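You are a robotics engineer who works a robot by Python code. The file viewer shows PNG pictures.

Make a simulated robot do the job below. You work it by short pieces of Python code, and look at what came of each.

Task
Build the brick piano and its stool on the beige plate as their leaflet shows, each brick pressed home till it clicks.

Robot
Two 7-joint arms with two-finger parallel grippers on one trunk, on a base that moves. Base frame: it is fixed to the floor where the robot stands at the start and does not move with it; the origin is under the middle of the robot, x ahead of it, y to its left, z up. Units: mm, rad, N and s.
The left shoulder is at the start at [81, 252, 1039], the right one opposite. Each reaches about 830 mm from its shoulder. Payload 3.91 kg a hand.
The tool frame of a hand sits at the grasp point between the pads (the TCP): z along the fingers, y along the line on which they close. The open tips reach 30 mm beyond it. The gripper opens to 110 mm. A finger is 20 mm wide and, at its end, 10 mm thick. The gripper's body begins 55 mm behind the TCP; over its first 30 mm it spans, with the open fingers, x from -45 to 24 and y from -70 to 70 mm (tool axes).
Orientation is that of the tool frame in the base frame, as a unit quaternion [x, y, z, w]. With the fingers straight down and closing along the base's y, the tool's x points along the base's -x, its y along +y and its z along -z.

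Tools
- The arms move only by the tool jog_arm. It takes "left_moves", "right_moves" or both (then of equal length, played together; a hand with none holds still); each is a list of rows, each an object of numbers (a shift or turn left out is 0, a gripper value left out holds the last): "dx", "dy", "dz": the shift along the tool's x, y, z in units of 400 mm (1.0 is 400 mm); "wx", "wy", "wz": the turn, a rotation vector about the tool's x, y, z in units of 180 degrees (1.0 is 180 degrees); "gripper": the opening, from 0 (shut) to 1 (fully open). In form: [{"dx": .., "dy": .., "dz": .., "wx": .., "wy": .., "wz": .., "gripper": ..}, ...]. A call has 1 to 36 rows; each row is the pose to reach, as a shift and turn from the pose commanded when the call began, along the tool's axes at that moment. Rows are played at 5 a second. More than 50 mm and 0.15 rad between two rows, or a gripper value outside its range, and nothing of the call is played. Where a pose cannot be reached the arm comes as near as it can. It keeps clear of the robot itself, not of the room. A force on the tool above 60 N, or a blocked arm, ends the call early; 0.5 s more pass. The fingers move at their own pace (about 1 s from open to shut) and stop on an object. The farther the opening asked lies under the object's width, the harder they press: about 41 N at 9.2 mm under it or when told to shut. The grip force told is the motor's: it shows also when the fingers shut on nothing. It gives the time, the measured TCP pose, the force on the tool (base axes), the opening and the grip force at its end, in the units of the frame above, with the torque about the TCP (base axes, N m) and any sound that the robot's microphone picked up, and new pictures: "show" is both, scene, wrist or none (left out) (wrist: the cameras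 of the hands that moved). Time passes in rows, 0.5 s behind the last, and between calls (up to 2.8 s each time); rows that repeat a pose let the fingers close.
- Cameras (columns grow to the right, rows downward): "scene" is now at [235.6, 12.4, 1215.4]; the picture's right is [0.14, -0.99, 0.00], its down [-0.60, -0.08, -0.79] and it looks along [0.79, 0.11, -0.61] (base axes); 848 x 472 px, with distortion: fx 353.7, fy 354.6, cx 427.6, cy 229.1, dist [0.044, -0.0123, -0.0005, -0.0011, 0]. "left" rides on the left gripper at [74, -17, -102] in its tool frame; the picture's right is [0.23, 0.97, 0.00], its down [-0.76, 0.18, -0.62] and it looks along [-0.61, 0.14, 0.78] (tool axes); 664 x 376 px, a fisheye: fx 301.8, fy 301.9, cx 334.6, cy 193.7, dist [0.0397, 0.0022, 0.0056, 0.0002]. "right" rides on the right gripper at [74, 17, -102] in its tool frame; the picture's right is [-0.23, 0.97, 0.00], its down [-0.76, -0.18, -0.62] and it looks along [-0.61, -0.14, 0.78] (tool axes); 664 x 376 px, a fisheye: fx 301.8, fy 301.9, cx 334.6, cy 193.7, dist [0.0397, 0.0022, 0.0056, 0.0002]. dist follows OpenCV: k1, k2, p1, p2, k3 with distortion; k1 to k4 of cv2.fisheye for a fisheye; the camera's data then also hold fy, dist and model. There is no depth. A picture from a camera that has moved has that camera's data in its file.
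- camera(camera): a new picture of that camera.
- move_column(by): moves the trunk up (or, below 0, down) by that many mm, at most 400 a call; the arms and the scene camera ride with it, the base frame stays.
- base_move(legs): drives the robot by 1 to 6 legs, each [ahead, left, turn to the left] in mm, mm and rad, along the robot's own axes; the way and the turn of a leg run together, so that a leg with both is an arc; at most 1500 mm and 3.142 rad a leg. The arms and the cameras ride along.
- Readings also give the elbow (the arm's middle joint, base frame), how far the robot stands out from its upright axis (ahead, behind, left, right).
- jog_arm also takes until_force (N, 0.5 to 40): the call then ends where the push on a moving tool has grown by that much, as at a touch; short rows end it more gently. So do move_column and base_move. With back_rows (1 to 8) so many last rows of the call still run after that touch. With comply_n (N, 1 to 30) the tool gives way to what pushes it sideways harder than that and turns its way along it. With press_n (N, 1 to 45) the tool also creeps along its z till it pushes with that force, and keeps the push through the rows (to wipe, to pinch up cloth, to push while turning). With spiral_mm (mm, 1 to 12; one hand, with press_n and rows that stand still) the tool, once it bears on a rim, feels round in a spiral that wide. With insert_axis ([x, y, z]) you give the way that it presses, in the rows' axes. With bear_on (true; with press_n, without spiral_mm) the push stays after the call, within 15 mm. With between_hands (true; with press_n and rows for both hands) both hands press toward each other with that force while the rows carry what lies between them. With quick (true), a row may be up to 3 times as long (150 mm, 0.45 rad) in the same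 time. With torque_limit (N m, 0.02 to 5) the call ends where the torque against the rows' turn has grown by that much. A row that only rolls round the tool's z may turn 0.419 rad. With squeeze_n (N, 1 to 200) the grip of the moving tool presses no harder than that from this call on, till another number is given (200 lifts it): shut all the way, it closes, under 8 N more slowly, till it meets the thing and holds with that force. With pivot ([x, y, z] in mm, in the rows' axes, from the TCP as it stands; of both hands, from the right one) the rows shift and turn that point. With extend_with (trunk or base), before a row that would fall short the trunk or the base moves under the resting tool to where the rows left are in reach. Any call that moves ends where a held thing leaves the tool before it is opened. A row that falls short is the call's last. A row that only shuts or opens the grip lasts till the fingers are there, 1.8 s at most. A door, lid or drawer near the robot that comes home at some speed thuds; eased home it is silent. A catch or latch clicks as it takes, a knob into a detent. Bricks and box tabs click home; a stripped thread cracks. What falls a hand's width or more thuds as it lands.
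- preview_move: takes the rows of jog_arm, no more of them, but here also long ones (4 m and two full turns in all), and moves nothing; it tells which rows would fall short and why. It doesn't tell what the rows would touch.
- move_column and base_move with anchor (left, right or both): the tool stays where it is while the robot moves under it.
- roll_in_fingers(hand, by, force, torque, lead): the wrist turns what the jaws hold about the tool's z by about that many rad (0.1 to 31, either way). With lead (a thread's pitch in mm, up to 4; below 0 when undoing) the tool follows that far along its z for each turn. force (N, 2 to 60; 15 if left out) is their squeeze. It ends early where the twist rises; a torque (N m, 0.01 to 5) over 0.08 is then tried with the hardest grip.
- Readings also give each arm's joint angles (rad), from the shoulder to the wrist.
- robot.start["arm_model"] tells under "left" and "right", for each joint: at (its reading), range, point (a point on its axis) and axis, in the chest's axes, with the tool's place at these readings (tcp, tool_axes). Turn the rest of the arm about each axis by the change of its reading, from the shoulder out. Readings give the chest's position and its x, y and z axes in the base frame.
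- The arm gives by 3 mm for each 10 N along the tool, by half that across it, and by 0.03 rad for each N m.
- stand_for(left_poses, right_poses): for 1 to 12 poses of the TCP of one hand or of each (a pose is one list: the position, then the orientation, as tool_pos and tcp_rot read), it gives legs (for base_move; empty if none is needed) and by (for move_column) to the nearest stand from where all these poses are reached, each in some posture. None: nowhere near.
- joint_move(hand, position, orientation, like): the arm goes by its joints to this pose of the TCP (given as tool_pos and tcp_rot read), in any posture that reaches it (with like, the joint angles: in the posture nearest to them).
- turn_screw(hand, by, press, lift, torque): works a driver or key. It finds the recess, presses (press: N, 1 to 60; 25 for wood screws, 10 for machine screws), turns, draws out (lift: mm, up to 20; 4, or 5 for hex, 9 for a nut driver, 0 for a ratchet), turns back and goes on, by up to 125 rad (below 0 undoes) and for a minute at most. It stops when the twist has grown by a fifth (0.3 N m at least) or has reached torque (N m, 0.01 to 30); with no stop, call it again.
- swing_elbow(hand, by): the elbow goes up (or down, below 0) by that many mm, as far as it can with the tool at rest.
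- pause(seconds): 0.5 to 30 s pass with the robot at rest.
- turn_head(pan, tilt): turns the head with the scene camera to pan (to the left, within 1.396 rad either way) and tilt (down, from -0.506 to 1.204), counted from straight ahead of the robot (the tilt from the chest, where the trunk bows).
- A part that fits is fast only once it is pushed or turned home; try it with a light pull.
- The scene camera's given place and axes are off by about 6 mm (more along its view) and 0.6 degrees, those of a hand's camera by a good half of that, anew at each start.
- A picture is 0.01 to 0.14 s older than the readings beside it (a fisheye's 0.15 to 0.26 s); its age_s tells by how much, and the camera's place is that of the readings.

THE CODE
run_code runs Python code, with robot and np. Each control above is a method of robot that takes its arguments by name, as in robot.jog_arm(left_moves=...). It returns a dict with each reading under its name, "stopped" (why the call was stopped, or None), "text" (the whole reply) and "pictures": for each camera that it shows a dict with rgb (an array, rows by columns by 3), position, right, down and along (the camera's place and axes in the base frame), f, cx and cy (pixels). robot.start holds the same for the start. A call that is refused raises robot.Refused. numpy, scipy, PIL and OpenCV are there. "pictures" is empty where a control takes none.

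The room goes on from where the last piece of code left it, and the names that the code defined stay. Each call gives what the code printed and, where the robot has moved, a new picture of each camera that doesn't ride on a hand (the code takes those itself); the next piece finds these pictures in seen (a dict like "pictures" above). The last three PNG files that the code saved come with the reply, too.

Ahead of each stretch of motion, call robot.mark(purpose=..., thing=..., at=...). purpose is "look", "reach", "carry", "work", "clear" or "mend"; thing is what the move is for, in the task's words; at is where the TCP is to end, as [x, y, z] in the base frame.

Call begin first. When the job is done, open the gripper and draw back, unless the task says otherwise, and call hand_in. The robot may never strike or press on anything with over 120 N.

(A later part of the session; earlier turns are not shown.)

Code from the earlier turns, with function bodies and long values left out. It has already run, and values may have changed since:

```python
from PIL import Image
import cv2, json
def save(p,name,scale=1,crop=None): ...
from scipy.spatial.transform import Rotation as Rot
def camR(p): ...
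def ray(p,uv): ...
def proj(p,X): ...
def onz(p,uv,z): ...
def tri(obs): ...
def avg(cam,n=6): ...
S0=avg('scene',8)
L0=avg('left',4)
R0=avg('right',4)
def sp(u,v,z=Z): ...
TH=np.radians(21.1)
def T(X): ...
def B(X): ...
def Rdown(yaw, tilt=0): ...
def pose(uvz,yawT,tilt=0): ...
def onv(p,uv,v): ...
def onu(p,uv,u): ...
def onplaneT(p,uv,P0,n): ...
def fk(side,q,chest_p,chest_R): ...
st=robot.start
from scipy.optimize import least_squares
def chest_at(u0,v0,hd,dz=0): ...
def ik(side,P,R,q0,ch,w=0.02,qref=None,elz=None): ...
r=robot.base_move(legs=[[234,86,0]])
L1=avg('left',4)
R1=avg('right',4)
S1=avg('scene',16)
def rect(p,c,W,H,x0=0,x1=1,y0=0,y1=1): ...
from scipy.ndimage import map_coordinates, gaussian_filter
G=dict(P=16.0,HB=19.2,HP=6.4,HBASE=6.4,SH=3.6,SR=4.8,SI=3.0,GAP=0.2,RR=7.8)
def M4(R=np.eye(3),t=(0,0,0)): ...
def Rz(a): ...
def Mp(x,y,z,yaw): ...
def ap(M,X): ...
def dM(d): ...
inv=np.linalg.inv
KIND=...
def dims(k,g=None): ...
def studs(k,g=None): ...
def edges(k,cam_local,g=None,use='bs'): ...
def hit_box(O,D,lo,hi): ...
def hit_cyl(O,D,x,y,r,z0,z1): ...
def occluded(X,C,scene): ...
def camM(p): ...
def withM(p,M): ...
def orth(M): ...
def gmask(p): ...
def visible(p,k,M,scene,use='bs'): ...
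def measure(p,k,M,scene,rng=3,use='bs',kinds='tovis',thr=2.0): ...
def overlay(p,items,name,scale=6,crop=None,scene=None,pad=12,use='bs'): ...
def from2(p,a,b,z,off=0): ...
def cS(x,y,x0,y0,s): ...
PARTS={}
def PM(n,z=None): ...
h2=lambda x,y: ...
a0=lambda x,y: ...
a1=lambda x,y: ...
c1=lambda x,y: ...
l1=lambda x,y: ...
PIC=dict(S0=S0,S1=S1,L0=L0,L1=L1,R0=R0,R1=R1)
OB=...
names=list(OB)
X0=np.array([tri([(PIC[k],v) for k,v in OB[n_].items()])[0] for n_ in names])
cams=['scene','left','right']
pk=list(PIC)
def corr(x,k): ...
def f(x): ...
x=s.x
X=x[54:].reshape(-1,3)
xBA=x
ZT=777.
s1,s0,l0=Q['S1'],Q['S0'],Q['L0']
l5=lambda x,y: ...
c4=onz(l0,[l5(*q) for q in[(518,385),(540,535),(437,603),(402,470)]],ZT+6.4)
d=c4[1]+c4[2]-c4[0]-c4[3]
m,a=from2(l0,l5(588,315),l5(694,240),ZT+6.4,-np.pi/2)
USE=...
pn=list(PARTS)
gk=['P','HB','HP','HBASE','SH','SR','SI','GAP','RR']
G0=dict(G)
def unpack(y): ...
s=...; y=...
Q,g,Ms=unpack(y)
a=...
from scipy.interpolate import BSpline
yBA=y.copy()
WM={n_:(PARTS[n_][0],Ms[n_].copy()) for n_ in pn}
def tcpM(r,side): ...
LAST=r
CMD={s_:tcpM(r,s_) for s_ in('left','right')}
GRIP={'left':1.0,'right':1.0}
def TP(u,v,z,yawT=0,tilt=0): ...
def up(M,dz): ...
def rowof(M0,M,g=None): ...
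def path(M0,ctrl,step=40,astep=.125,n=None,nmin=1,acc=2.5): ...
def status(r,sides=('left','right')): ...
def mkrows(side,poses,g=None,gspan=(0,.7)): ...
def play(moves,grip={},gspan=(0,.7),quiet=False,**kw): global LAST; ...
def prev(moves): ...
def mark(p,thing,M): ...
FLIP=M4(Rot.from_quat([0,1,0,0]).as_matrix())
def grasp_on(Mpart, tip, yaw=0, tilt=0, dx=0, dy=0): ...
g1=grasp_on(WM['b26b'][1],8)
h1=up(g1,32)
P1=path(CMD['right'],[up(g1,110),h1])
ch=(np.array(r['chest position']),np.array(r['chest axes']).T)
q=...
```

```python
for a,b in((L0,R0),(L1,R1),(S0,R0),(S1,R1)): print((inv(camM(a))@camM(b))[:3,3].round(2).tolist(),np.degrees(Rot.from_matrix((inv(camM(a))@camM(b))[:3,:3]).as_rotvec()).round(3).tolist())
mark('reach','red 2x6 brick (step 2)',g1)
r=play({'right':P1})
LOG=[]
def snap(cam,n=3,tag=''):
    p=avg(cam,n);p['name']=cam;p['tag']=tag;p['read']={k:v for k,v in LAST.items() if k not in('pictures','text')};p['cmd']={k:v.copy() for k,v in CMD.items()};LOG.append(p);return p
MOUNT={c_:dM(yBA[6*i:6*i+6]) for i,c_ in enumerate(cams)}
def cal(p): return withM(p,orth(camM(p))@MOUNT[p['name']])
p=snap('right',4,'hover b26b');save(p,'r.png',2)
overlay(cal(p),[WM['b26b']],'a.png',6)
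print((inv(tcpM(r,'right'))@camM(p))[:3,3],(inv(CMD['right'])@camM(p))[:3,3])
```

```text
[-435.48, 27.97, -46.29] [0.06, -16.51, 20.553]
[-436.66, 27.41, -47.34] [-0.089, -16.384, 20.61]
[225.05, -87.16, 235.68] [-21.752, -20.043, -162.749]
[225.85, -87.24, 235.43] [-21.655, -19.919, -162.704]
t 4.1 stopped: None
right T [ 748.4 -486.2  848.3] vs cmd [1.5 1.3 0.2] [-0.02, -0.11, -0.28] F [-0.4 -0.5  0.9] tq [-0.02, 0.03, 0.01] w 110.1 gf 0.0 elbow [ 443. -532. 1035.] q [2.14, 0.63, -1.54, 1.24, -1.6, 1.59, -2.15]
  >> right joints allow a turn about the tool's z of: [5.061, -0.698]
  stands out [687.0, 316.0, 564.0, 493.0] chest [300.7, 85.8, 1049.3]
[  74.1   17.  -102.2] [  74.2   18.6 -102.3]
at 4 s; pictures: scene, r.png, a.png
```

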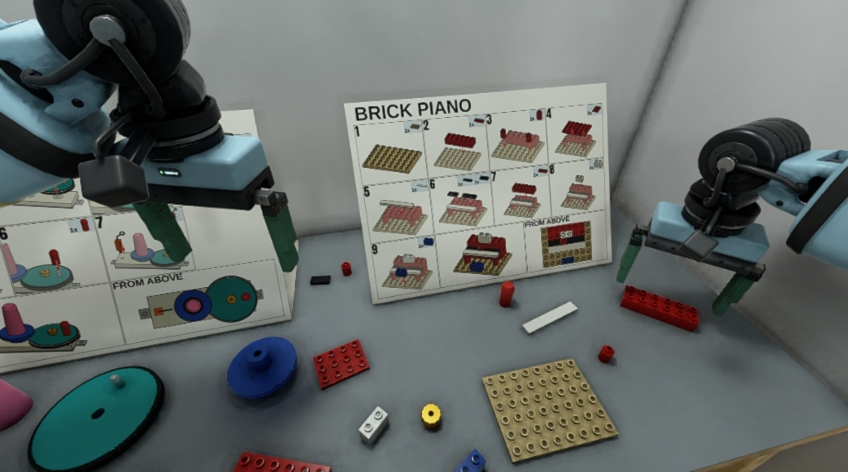

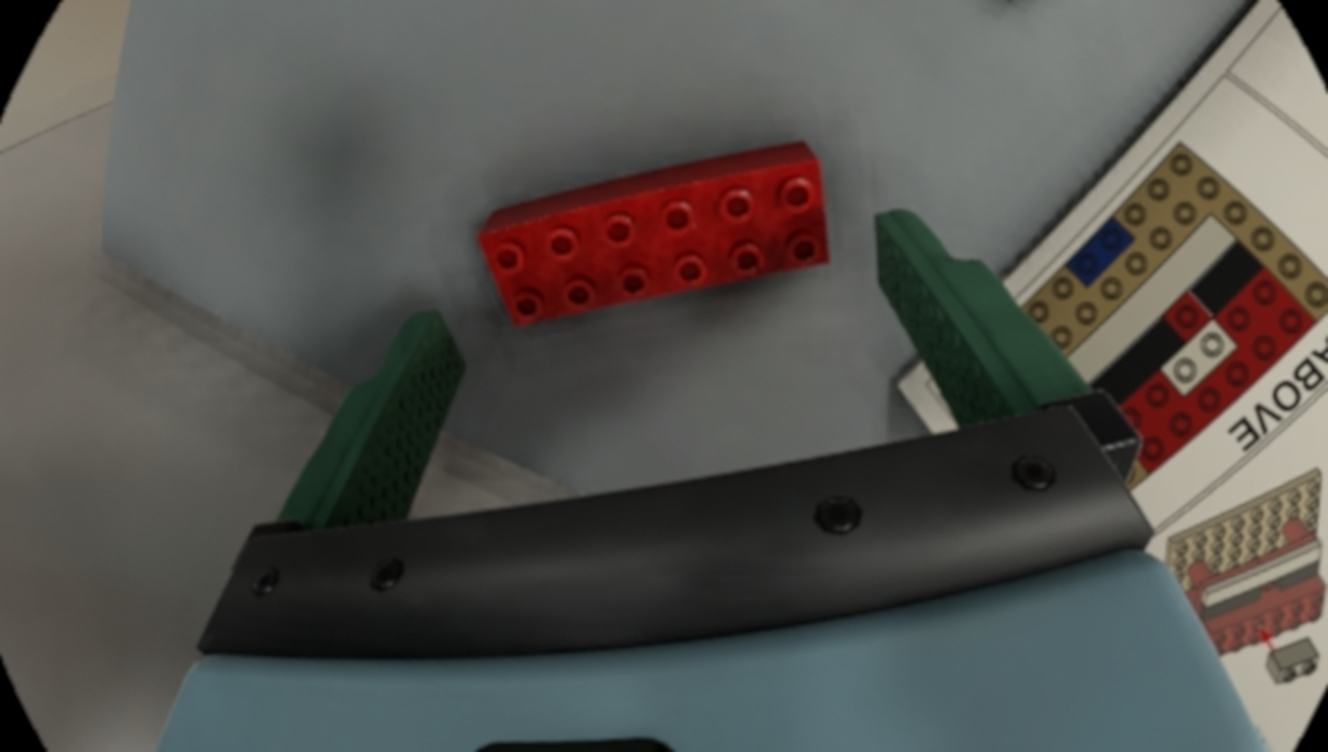

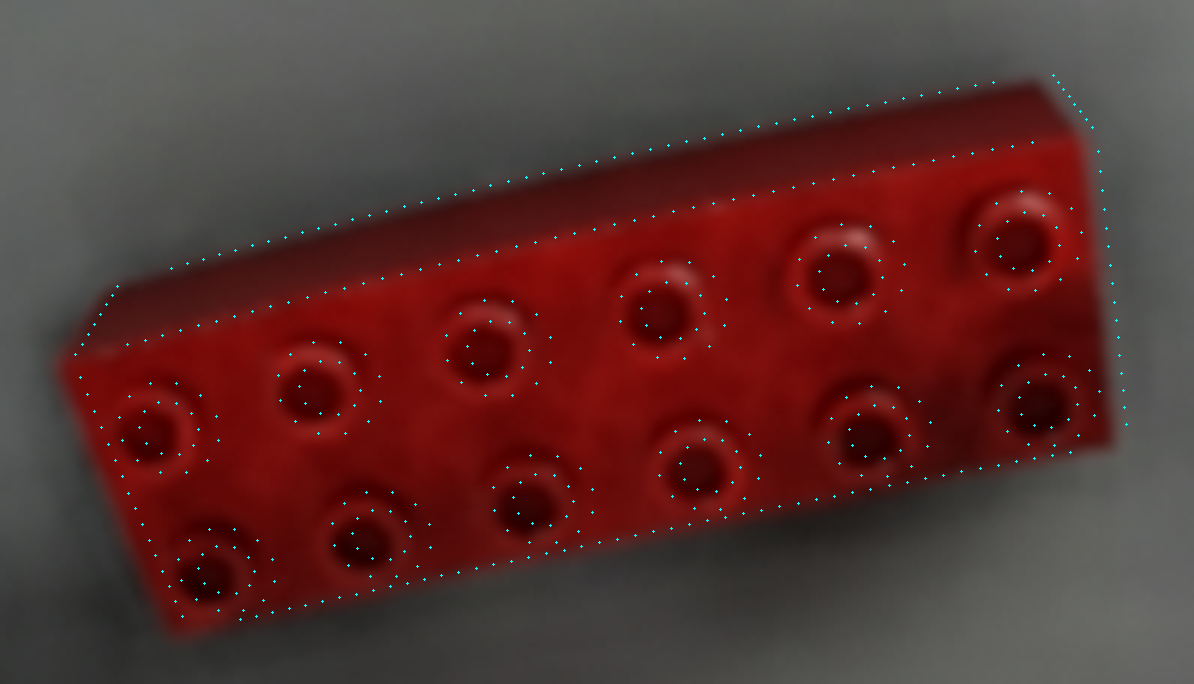

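```python
def fit(p,items,free='xya',scene=None,rngs=(5,3,2,1.5,1.5),use='bs',kinds='tovi',gfree=(),verbose=True,prior=None):
    # items: list of (kind,M) moved together about the first one's frame
    M0=items[0][1];rel=[(k,inv(M0)@M) for k,M in items];ix=['xyzrpa'.index(c) for c in free];x=np.zeros(len(ix)+len(gfree));g0=dict(G)
    def un(x):
        d=np.zeros(6);d[ix]=x[:len(ix)];d[3:]/=50;g=dict(g0)
        for i,k in enumerate(gfree): g[k]=g0[k]+x[len(ix)+i]
        return M0@dM(d),g
    for rg in rngs:
        M,g=un(x);G.update(g);cur=[(k,M@R_) for k,R_ in rel];ms=[]
        for (k,Mk),(_,R_) in zip(cur,rel):
            idx,uv,nn,w=measure(p,k,Mk,cur+(scene or []),rg,use=use,kinds=kinds if rg<4 else kinds.replace('i','').replace('s',''))
            if len(idx):
                cl=ap(inv(Mk),p['position']);ms.append((k,R_,idx,uv,nn,w,cl,edges(k,cl,g,use)[0][idx]))
        def f(x):
            M,g=un(x);e=[]
            for k,R_,idx,uv,nn,w,cl,P in ms:
                if gfree: P=edges(k,cl,g,use)[0][idx]
                e.append(((proj(p,ap(M@R_,P))-uv)*nn).sum(1)*w)
            e.append(x*(0.02 if prior is None else np.array(prior)));return np.concatenate(e)
        s=least_squares(f,x,loss='cauchy',f_scale=max(.3,rg/5));x=s.x
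    M,g=un(x);G.update(g0)
    if verbose:
        d=np.zeros(6);d[ix]=x[:len(ix)];print('fit d',d[:3].round(2).tolist(),np.degrees(d[3:]/50).round(2).tolist(),'n',len(s.fun),'med',np.median(np.abs(s.fun)).round(2),{k:round(float(g[k]),2) for k in gfree})
    return M
pc=cal(p)
M=fit(pc,[WM['b26b']],'xyza',gfree=('HB','SH','SI','GAP'));print(T(M[:3,3]))
M=fit(pc,[WM['b26b']],'xyza');print(T(M[:3,3]))
M=fit(pc,[WM['b26b']],'xyzrpa');print(T(M[:3,3]))
M=fit(pc,[WM['b26b']],'xya');print(T(M[:3,3]))
NOM={'left':None,'right':None}
for s_,sg in(('left',-1),('right',1)):
    Rm=np.array([[-sg*0.228,-0.762,-0.6065],[0.974,-sg*0.178,-sg*0.142],[0,-0.623,0.782]]);NOM[s_]=orth(M4(Rm,(74,17*sg,-102)))
def fingers_img(p,side,w,C,crop,scale=8):
    q=withM(p,C);im=np.array(Image.fromarray(p['rgb']).crop(crop).resize(((crop[2]-crop[0])*scale,(crop[3]-crop[1])*scale),Image.BICUBIC))
    im=np.clip((im/255.)**.6*255,0,255).astype(np.uint8)
    for sg in(1,-1):
        P=[(x,sg*w/2,30) for x in np.arange(-10,10.1,1)]+[(x,sg*w/2,z) for x in(-10,10) for z in np.arange(-20,30,2)]
        for u,v in (proj(q,P)-crop[:2]+.5)*scale-.5: cv2.circle(im,(int(round(u)),int(round(v))),1,(255,255,0),-1)
    return im
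C=NOM['right']@MOUNT['right']
a=np.hstack([fingers_img(p,'right',110,C,(170,140,250,240)),fingers_img(p,'right',110,C,(425,95,505,195))]);save(a,'a.png')
C=NOM['left']@MOUNT['left']
a=np.hstack([fingers_img(L0,'left',110,C,(160,100,240,200)),fingers_img(L0,'left',110,C,(410,145,490,245))]);save(a,'b.png')
```

```text
fit d [-0.57, -1.34, 3.49] [0.0, 0.0, -0.1] n 320 med 0.12 {'HB': 16.97, 'SH': 4.36, 'SI': 2.79, 'GAP': 0.13}
[ 745.6 -488.1  781.6]
fit d [-0.04, -1.52, 0.9] [0.0, 0.0, -0.05] n 314 med 0.31 {}
[ 745.8 -488.6  779. ]
fit d [0.27, -1.61, 0.97] [-0.61, -1.5, -0.31] n 318 med 0.22 {}
[ 746.  -488.9  779.1]
fit d [0.36, -1.48, 0.0] [0.0, 0.0, -0.09] n 303 med 0.27 {}
[ 746.2 -488.9  778.1]
at 4 s; pictures: a.png, b.png
```

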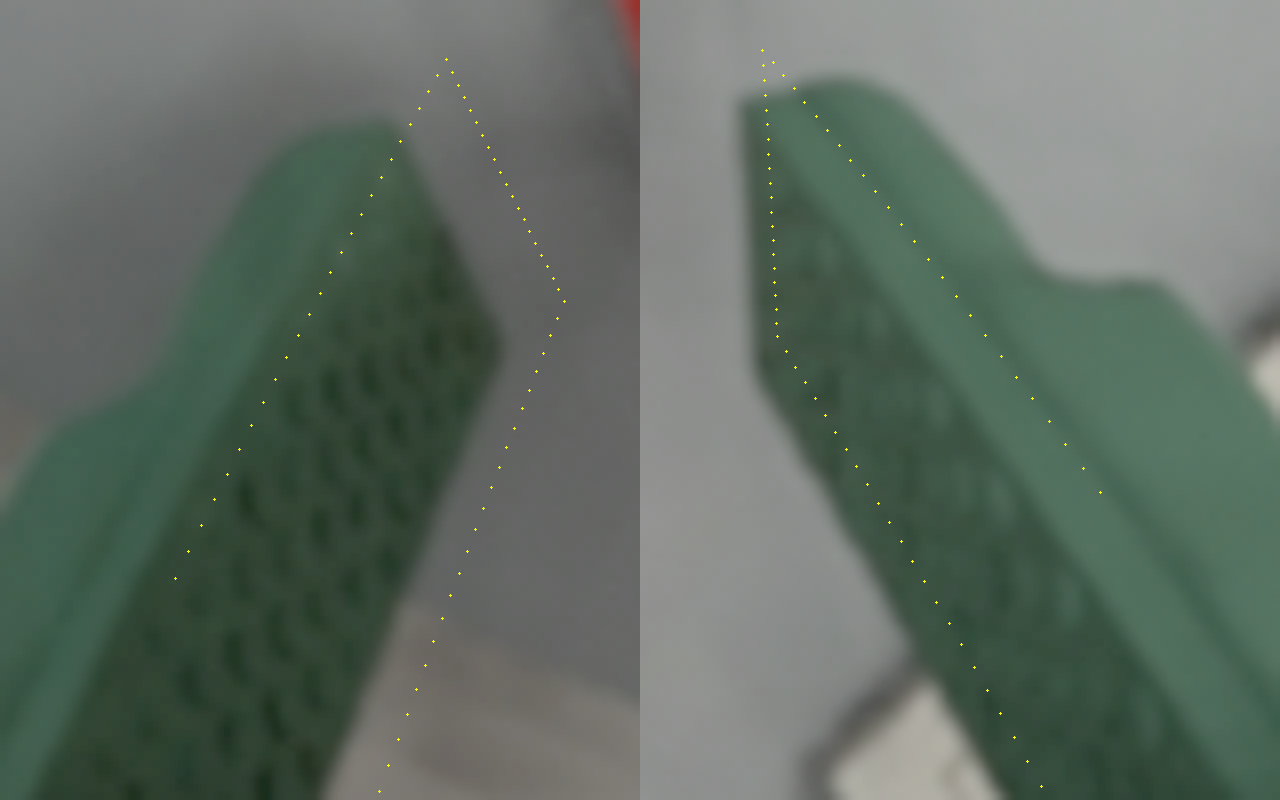

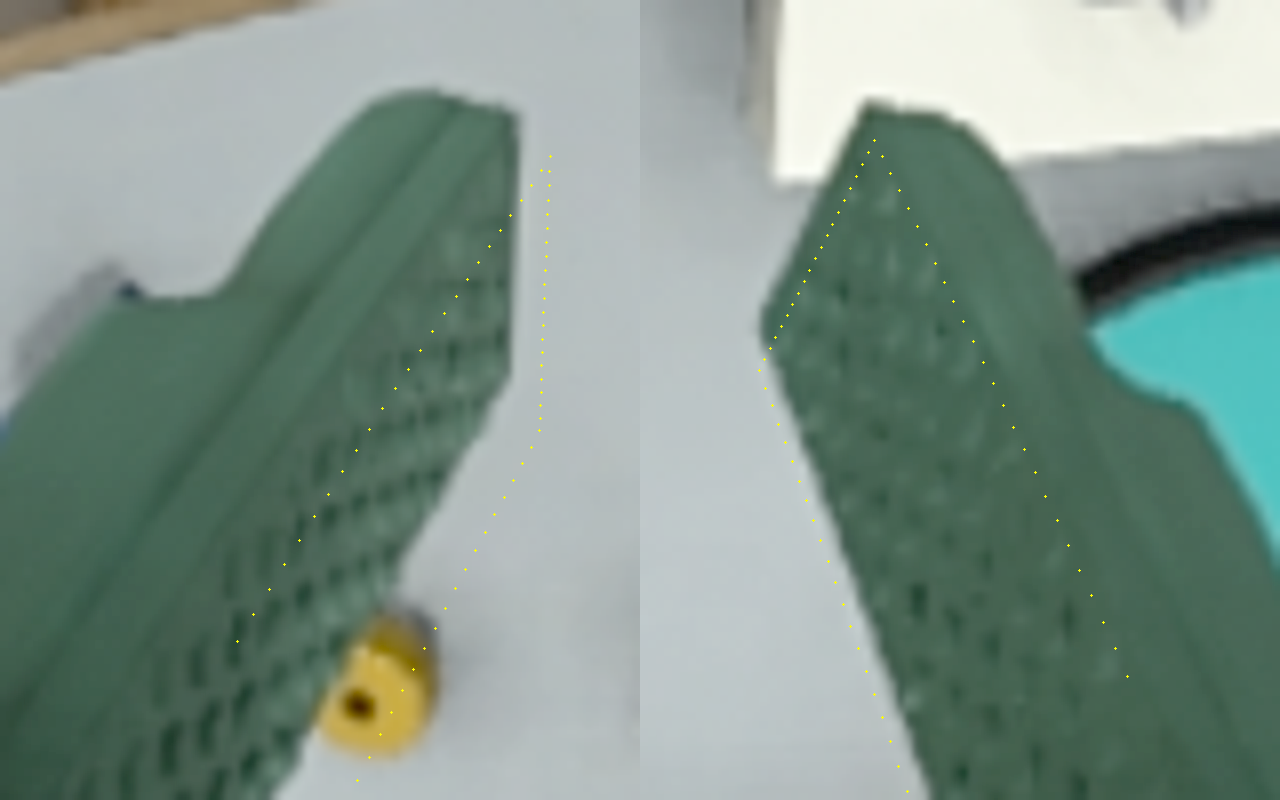

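```python
FING={'right':[(cS(395,122,170,140,8),cS(503,350,170,140,8),cS(325,795,170,140,8),-1),(cS(98,98,425,95,8),cS(117,372,425,95,8),cS(363,795,425,95,8),1)],
'left':[(cS(517,110,160,100,8),cS(510,378,160,100,8),cS(280,795,160,100,8),-1),(cS(226,100,410,145,8),cS(119,325,410,145,8),cS(290,795,410,145,8),1)]}
def fing_res(side,Mo,hw=10,zt=30):
    q=withM(L0 if side=='left' else R0,NOM[side]@Mo);e=[]
    for a,b,c_,sg in FING[side]:
        uv=proj(q,[(hw,sg*55.05,zt),(-hw,sg*55.05,zt)]);e+=list((uv-[a,b]).ravel())
        l=proj(q,[(-hw,sg*55.05,z) for z in np.linspace(30,-40,71)]);j=min(np.argmin(np.linalg.norm(l-c_,axis=1)),69);t=l[j+1]-l[j];t/=np.linalg.norm(t);e.append((l[j]-c_)@[-t[1],t[0]])
    return np.array(e)
for side in FING:
    s=least_squares(lambda x:np.r_[fing_res(side,dM(x))/.4,x/[2.5,2.5,3,.005,.005,.005]],np.zeros(6));print(side,s.x[:3],np.degrees(s.x[3:]).round(2).tolist(),fing_res(side,dM(s.x)))
WM['b26b']=('b26',M)
PIC['R2']=p;USE['R2']=['b26b']
def bundle(PIC,USE,WM,y0=None,gk=('P','HB','HP','HBASE','SH','SI','GAP','RR'),rgs=(2.5,2,1.5),off={}):
    pk=list(PIC);pn=sorted({n_ for k in pk for n_ in USE[k]});a=18+6*len(pk);b=a+1+len(gk);g0=dict(G)
    y=np.r_[np.ravel([np.r_[MOUNT[c_][:3,3],Rot.from_matrix(MOUNT[c_][:3,:3]).as_rotvec()] for c_ in cams]),np.ravel([off.get(k,np.zeros(6)) for k in pk]),ZT,[G[k] for k in gk],np.ravel([[WM[n_][1][0,3],WM[n_][1][1,3],np.arctan2(WM[n_][1][1,0],WM[n_][1][0,0])] for n_ in pn])]
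    base={k:orth(camM(PIC[k])) for k in pk}
    def un(y):
        g=dict(g0);g.update(zip(gk,y[a+1:b]));Mo={c_:dM(y[6*i:6*i+6]) for i,c_ in enumerate(cams)}
        return {k:withM(PIC[k],base[k]@Mo[PIC[k]['name']]@dM(y[18+6*j:24+6*j])) for j,k in enumerate(pk)},g,{n_:Mp(v[0],v[1],y[a],v[2]) for n_,v in zip(pn,y[b:].reshape(-1,3))},Mo
    for rg in rgs:
        Q,g,Ms,Mo=un(y);G.update(g);meas=[]
        for k in pk:
            for n_ in USE[k]:
                kk=WM[n_][0];dist=np.linalg.norm(Q[k]['position']-Ms[n_][:3,3]);close=dist<260
                idx,uv,nn,w=measure(Q[k],kk,Ms[n_],[(kk,Ms[n_])],rg,use='bs' if close or k in('S1','L1','L0') else 'b',kinds='tovi' if close or KIND[kk][2]=='HB' else 'ti')
                if len(idx): meas.append((k,n_,idx,uv,nn,w*(1 if close else .35),ap(inv(Ms[n_]),Q[k]['position'])))
        cache={}
        def f2(y):
            Q,g,Ms,Mo=un(y);e=[];key=tuple(y[a+1:b])
            if key not in cache: cache[key]=[edges(WM[m[1]][0],m[6],g)[0][m[2]] for m in meas]
            for (k,n_,idx,uv,nn,w,cl),P in zip(meas,cache[key]):
                r_=((proj(Q[k],ap(Ms[n_],P))-uv)*nn).sum(1)/.4;e.append(np.sign(r_)*np.sqrt(np.log1p(r_**2))*w*.5)
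            e+=[y[:6]/[4,4,6,.008,.008,.008],y[6:18]/np.tile([2.5,2.5,3,.005,.005,.005],2),y[18:a]/np.tile([.5,.5,.5,.0015,.0015,.0015],len(pk)),(y[a+1:b]-[g0[k] for k in gk])/1.5,y[b+2::3]*1e-2]
            e+=[fing_res(s_,Mo[s_])/.4 for s_ in FING]
            return np.concatenate(e)
        s=least_squares(f2,y,x_scale='jac',max_nfev=6);y=s.x
    Q,g,Ms,Mo=un(y);G.update(g0);print('ZT',y[a].round(2),{k:round(float(g[k]),2) for k in gk})
    for i in range(3): print(cams[i],y[6*i:6*i+3],np.degrees(y[6*i+3:6*i+6]).round(2).tolist())
    for j,k in enumerate(pk): print(k,y[18+6*j:21+6*j],np.degrees(y[21+6*j:24+6*j]).round(2).tolist())
    for s_ in FING: print(s_,fing_res(s_,Mo[s_]))
    return Q,g,Ms,Mo,y[a],{k:y[18+6*j:24+6*j] for j,k in enumerate(pk)}
ZT=778.1;G.update(HB=18,HP=5,HBASE=3.5,SH=4.5)
USE['L0']=[n_ for n_ in USE['L0'] if n_!='t3']
Q,g,Ms,Mo,zt,OFF=bundle(PIC,USE,WM,off={k:yBA[18+6*j:24+6*j] for j,k in enumerate(pk)},rgs=(2.5,2,2,1.5))
for n_ in Ms: print(n_,T(Ms[n_][:3,3]))
```

```text
right [3.2 1.5 5.6] [0.51, 0.3, 0.33] [-1.1 -1.4  0.9  0.8 -0.8  0.3 -1.4  0.   1.2  0.8]
left [ 0.9 -1.   0.6] [0.07, 0.08, 0.18] [ 0.3 -0.8 -0.1  0.9 -0.1  0.6 -0.9 -0.4  0.6  0.5]
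ZT 775.0 {'P': 16.06, 'HB': 18.03, 'HP': 4.89, 'HBASE': 4.69, 'SH': 4.68, 'SI': 2.73, 'GAP': 0.18, 'RR': 7.57}
scene [-9.9  1.1  3.6] [-0.55, -0.04, 0.2]
left [ 1.  -0.3  0.6] [0.34, 0.03, 0.24]
right [3.  1.7 5.6] [0.54, 0.37, 0.38]
S0 [-0.   0.1 -0.2] [-0.03, 0.01, -0.01]
S1 [-0.1 -0.1  0.2] [0.01, -0.01, 0.02]
L0 [ 0.1 -0.2  0.2] [0.03, 0.04, 0.0]
L1 [-0.1 -0.2 -0.2] [0.04, -0.06, 0.04]
R0 [-0.1  0.2  0. ] [-0.05, 0.01, 0.02]
R1 [-0.  -0.1 -0. ] [0.03, -0.02, 0.01]
R2 [ 0.3  0.3 -0.1] [0.0, 0.04, 0.02]
right [-1.1 -1.3  0.8  0.8 -0.9  0.2 -1.5 -0.1  1.1  0.7]
left [ 0.3 -0.7 -0.1  1.1  0.   0.5 -1.  -0.4  0.7  0.3]
b26a [646.5  49.4 775. ]
b26b [ 747.9 -485.9  775. ]
base [ 655.1 -253.4  775. ]
blue [ 610.3 -141.   775. ]
p34a [768.4 -13.7 775. ]
p34b [687.7 486.9 775. ]
r1 [ 694.6 -360.2  775. ]
r2 [939.9 -30.2 775. ]
t2 [930.6  13.9 775. ]
t6 [ 771.6 -323.1  775. ]
white [676.1 -48.5 775. ]
at 4 s; pictures: none, as the robot has not moved
```

```python
MOUNT.update(Mo);ZT=775.0;G.update(P=16.0,HB=18.0,HP=5.0,HBASE=4.8,SH=4.6,SI=2.75,GAP=0.15,RR=7.6)
for n_ in Ms: WM[n_]=(WM[n_][0],Ms[n_])
def toolof(p): return orth(camM(p))@inv(NOM[p['name']])
def cmd_for(p,goal):
    s_=p['name'];return orth(p['cmd'][s_]@inv(toolof(p))@goal)
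Mb=fit(cal(p),[WM['b26b']],'xyza');print(T(Mb[:3,3]))
g1=cmd_for(p,grasp_on(Mb,8.0));print(T(g1[:3,3]),T(CMD['right'][:3,3]))
r=play({'right':path(CMD['right'],[up(g1,10),g1],step=16)})
r=play({'right':[g1]},grip={'right':0})
p=snap('right',4,'grip b26b');save(p,'r.png',2)
```

```text
fit d [-0.44, -0.31, 0.22] [0.0, 0.0, -0.0] n 316 med 0.12 {}
[ 747.3 -485.8  775.2]
[ 746.1 -486.8  812.7] [ 746.9 -487.6  848.1]
t 5.4 stopped: None
right T [ 747.2 -485.2  814.1] vs cmd [1.1 1.6 1.4] [0.09, -0.27, -0.01] F [-0.7  0.2 -0.6] tq [0.03, 0.03, 0.0] w 110.1 gf 0.1 elbow [ 442. -533. 1022.] q [2.1, 0.64, -1.58, 1.25, -1.6, 1.51, -2.14]
  >> right joints allow a turn about the tool's z of: [5.061, -0.873]
  stands out [686.0, 316.0, 564.0, 492.0] chest [300.7, 85.8, 1049.1]
t 6.5 stopped: None
right T [ 747.2 -485.3  814. ] vs cmd [1.1 1.5 1.3] [0.09, -0.27, -0.01] F [-0.6 -0.5  0. ] tq [0.03, -0.02, 0.01] w 94.6 gf 40.4 elbow [ 442. -533. 1022.] q [2.1, 0.64, -1.58, 1.25, -1.6, 1.51, -2.14]
  >> right joints allow a turn about the tool's z of: [5.061, -0.873]
  stands out [686.0, 316.0, 564.0, 493.0] chest [300.8, 85.8, 1049.1]
at 7 s; pictures: scene, r.png
```

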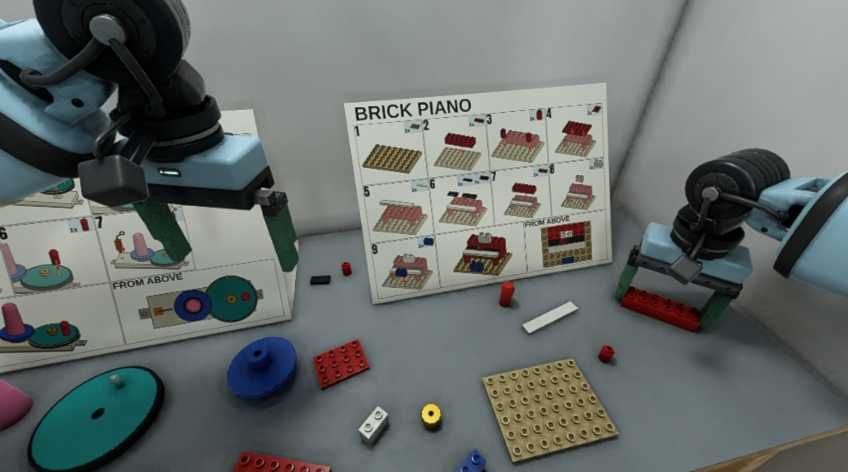

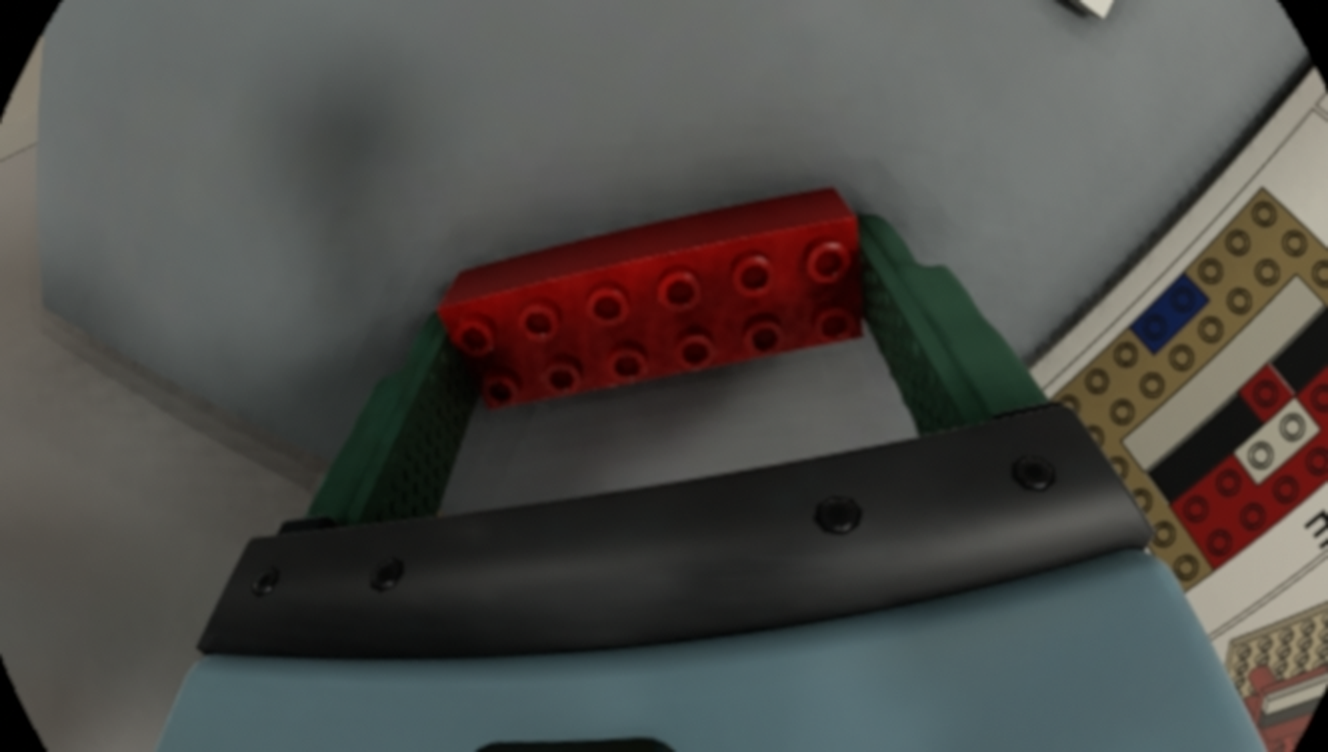

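```python
def held_fit(p,k,Hguess,free='xyzrpa',**kw):
    Tl=toolof(p);M=fit(cal(p),[(k,Tl@Hguess)],free,**kw);H=inv(Tl)@M
    print(' held',H[:3,3].round(2).tolist(),np.degrees(Rot.from_matrix((H@inv(FLIP))[:3,:3]).as_rotvec()).round(2).tolist());return H
H=inv(toolof(p))@Mb
H=held_fit(p,'b26',H,'xyza',gfree=('HB','SH','SI','GAP'));H=held_fit(p,'b26',H);H=held_fit(p,'b26',H,'xyza')
def slot(row,col,z): return M4(t=((2.5-row)*16,(3.5-col)*16,z))
tgt=WM['base'][1]@slot(.5,3.5,G['HBASE'])
goal=cmd_for(p,tgt@inv(H));hov=up(goal,13)
P2=path(CMD['right'],[up(CMD['right'],65),up(goal,70),hov]);prev({'right':P2})
print([T(M[:3,3]).round().tolist() for M in P2])
mark('carry','red 2x6 brick (step 2)',goal)
r=play({'right':P2})
p=snap('right',4,'hover1');save(p,'r.png',2)
overlay(cal(p),[WM['base'],('b26',toolof(p)@H)],'a.png',6)
```

```text
fit d [0.07, -0.55, 2.11] [0.0, 0.0, -0.05] n 305 med 0.11 {'HB': 18.11, 'SH': 4.47, 'SI': 2.82, 'GAP': 0.18}
 held [-0.43, -0.42, 36.23] [0.02, 0.13, 0.02]
fit d [0.08, -0.08, -0.05] [-0.19, -0.1, -0.1] n 300 med 0.13 {}
 held [-0.51, -0.5, 36.28] [0.21, 0.02, 0.12]
fit d [0.0, -0.0, -0.0] [0.0, 0.0, 0.0] n 298 med 0.13 {}
 held [-0.51, -0.5, 36.28] [0.21, 0.02, 0.12]
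10 rows; every row is in reach
[[746.0, -485.0, 828.0], [742.0, -470.0, 853.0], [734.0, -439.0, 871.0], [725.0, -403.0, 879.0], [715.0, -367.0, 882.0], [706.0, -331.0, 882.0], [697.0, -295.0, 875.0], [689.0, -264.0, 857.0], [686.0, -255.0, 837.0], [686.0, -254.0, 829.0]]
t 8.9 stopped: None
right T [ 686.7 -254.   830.6] vs cmd [0.4 0.3 1.2] [0.0, -0.09, 0.02] F [-0.3  0.3 -0.1] tq [0.0, 0.01, -0.02] w 94.6 gf 40.6 elbow [ 484. -490. 1029.] q [2.11, 0.45, -1.57, 1.78, -1.61, 1.55, -2.17]
  >> right joints allow a turn about the tool's z of: [5.236, -0.698]
  stands out [543.0, 316.0, 564.0, 428.0] chest [300.3, 86.4, 1051.2]
at 9 s; pictures: scene, r.png, a.png
```

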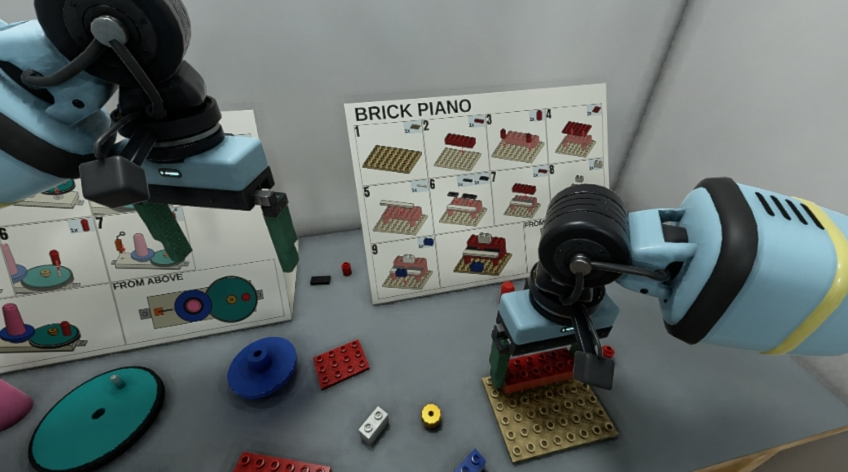

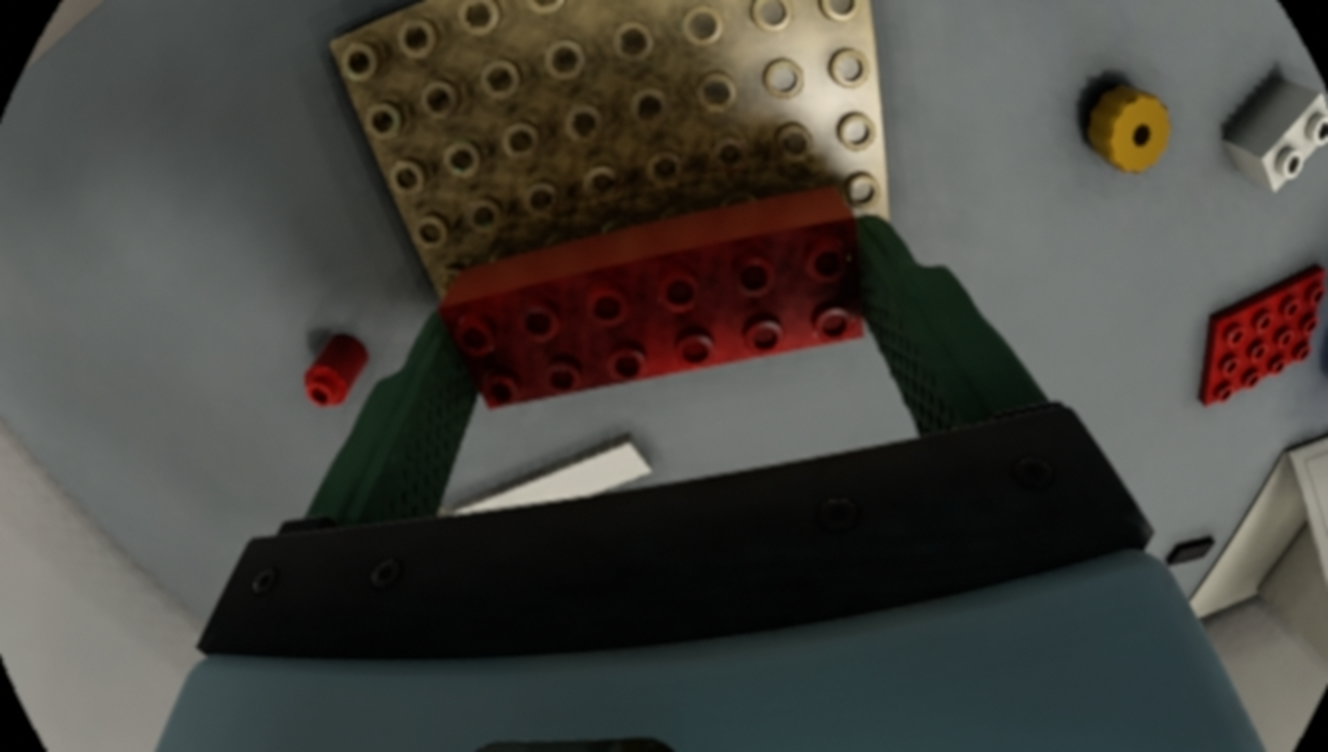

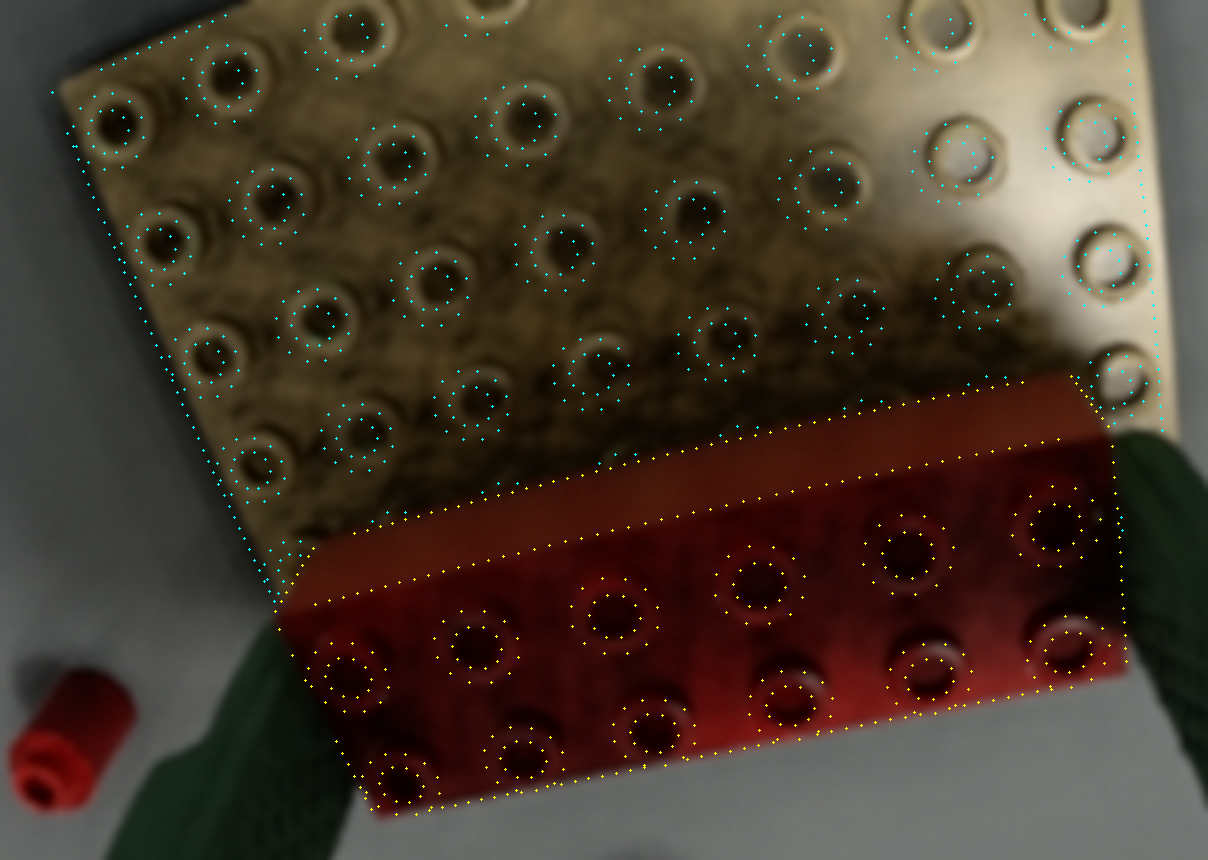

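```python
def cal(p):
    q=withM(p,orth(camM(p))@MOUNT[p['name']])
    q['_f']=[gaussian_filter(255*(p['rgb'][...,c].astype(float)/255)**.6,0.5) for c in range(3)];return q
pc=cal(p);Tl=toolof(p)
H=held_fit(p,'b26',H);H1=H.copy()
sc=[('b26',Tl@H)]
Mb=fit(pc,[WM['base']],'xyza',scene=sc,rngs=(5,3,3,2,1.5,1.5))
Mb2=fit(pc,[('base',Mb)],'xyza',scene=sc,rngs=(2,1.5,1.5),gfree=('HBASE','SH','SI','GAP'))
Mb6=fit(pc,[('base',Mb)],'xyzrpa',scene=sc,rngs=(2,1.5,1.5))
def relerr(Mheld,Mt):
    E=inv(Mt)@Mheld;print(' held vs slot',E[:3,3].round(2).tolist(),np.degrees(Rot.from_matrix(E[:3,:3]).as_rotvec()).round(2).tolist());return E
for m in(Mb,Mb2,Mb6): relerr(Tl@H,m@slot(.5,3.5,G['HBASE']))
overlay(pc,[('base',Mb),('b26',Tl@H)],'a.png',6);print(T(Mb[:3,3]))
```

```text
fit d [-0.39, 0.01, -0.31] [0.15, 1.99, 0.12] n 291 med 0.24 {}
 held [-0.12, -0.49, 36.6] [0.06, 2.01, 0.0]
fit d [-0.35, 1.92, 1.14] [0.0, 0.0, -0.12] n 337 med 0.22 {}
fit d [0.07, -0.03, -0.05] [0.0, 0.0, -0.02] n 338 med 0.18 {'HBASE': 4.75, 'SH': 4.35, 'SI': 2.68, 'GAP': 0.05}
fit d [-0.03, 0.05, -0.04] [-0.15, 0.35, 0.0] n 337 med 0.18 {}
 held vs slot [1.01, -1.15, 12.48] [0.34, 2.07, 0.3]
 held vs slot [0.94, -1.11, 12.53] [0.34, 2.07, 0.32]
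 held vs slot [0.94, -1.24, 12.72] [0.49, 1.72, 0.3]
[ 654.8 -251.5  776.1]
at 9 s; pictures: a.png
```

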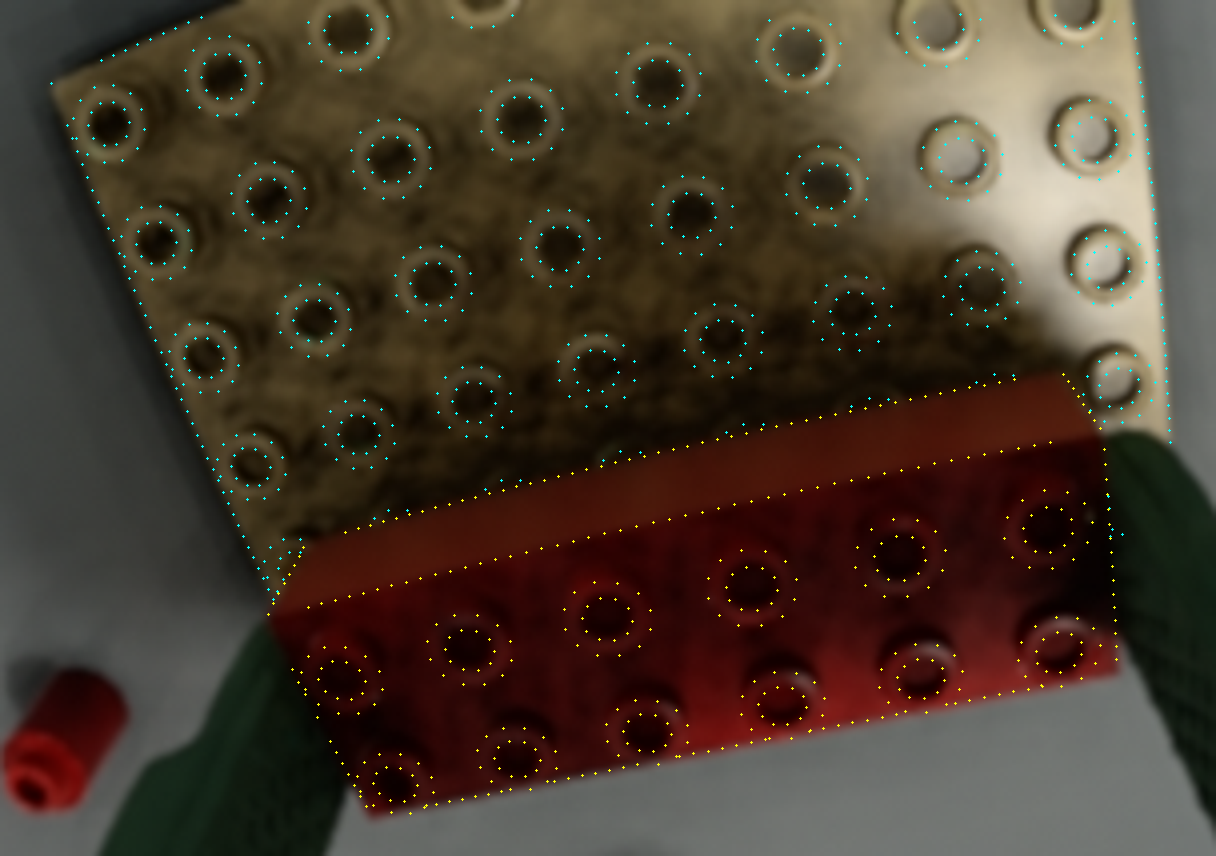

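```python
pg=LOG[-2]
H0=inv(toolof(pg))@Mp(*toolof(pg)[:3,3],0)
Hg=orth(M4(FLIP[:3,:3],(-0.5,-0.5,36.28)))
for q in (pg,p):
    held_fit(q,'b26',Hg,'xyza',gfree=('HB','SH','SI','GAP'),rngs=(2,2,1.5));held_fit(q,'b26',Hg,'xyzrpa',gfree=('HB','SH'),rngs=(2,2,1.5));held_fit(q,'b26',Hg,'xyza',kinds='i',rngs=(2,2,1.5))
def gam(a,g=.55): return (255*(a/255.)**g).astype(np.uint8)
a=np.vstack([gam(np.array(Image.fromarray(q['rgb']).crop((210,85,440,210)).resize((1380,750),Image.BICUBIC))) for q in(pg,p)]);save(a,'a.png')
```

```text
fit d [-0.07, 0.1, 0.31] [0.0, 0.0, -0.02] n 298 med 0.15 {'HB': 17.71, 'SH': 4.66, 'SI': 2.73, 'GAP': 0.25}
 held [-0.43, -0.4, 35.97] [-0.0, -0.0, 0.02]
fit d [0.4, -0.15, -0.53] [-0.54, -0.38, -0.26] n 297 med 0.15 {'HB': 17.96, 'SH': 4.77}
 held [-0.9, -0.65, 36.81] [0.54, -0.38, 0.26]
fit d [-0.07, 0.1, 0.08] [0.0, 0.0, -0.03] n 123 med 0.19 {}
 held [-0.43, -0.4, 36.2] [0.0, 0.0, 0.03]
fit d [-0.1, 0.12, -1.76] [0.0, 0.0, -0.01] n 302 med 0.15 {'HB': 20.06, 'SH': 4.44, 'SI': 2.71, 'GAP': 0.59}
 held [-0.4, -0.38, 38.04] [-0.0, 0.0, 0.01]
fit d [-0.38, -0.02, -0.5] [0.07, 2.06, -0.01] n 296 med 0.17 {'HB': 18.25, 'SH': 4.12}
 held [-0.12, -0.52, 36.78] [-0.07, 2.06, 0.01]
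fit d [0.05, 0.1, -0.06] [0.0, 0.0, 0.11] n 120 med 0.16 {}
 held [-0.55, -0.4, 36.34] [0.0, -0.0, -0.11]
at 9 s; pictures: a.png
```

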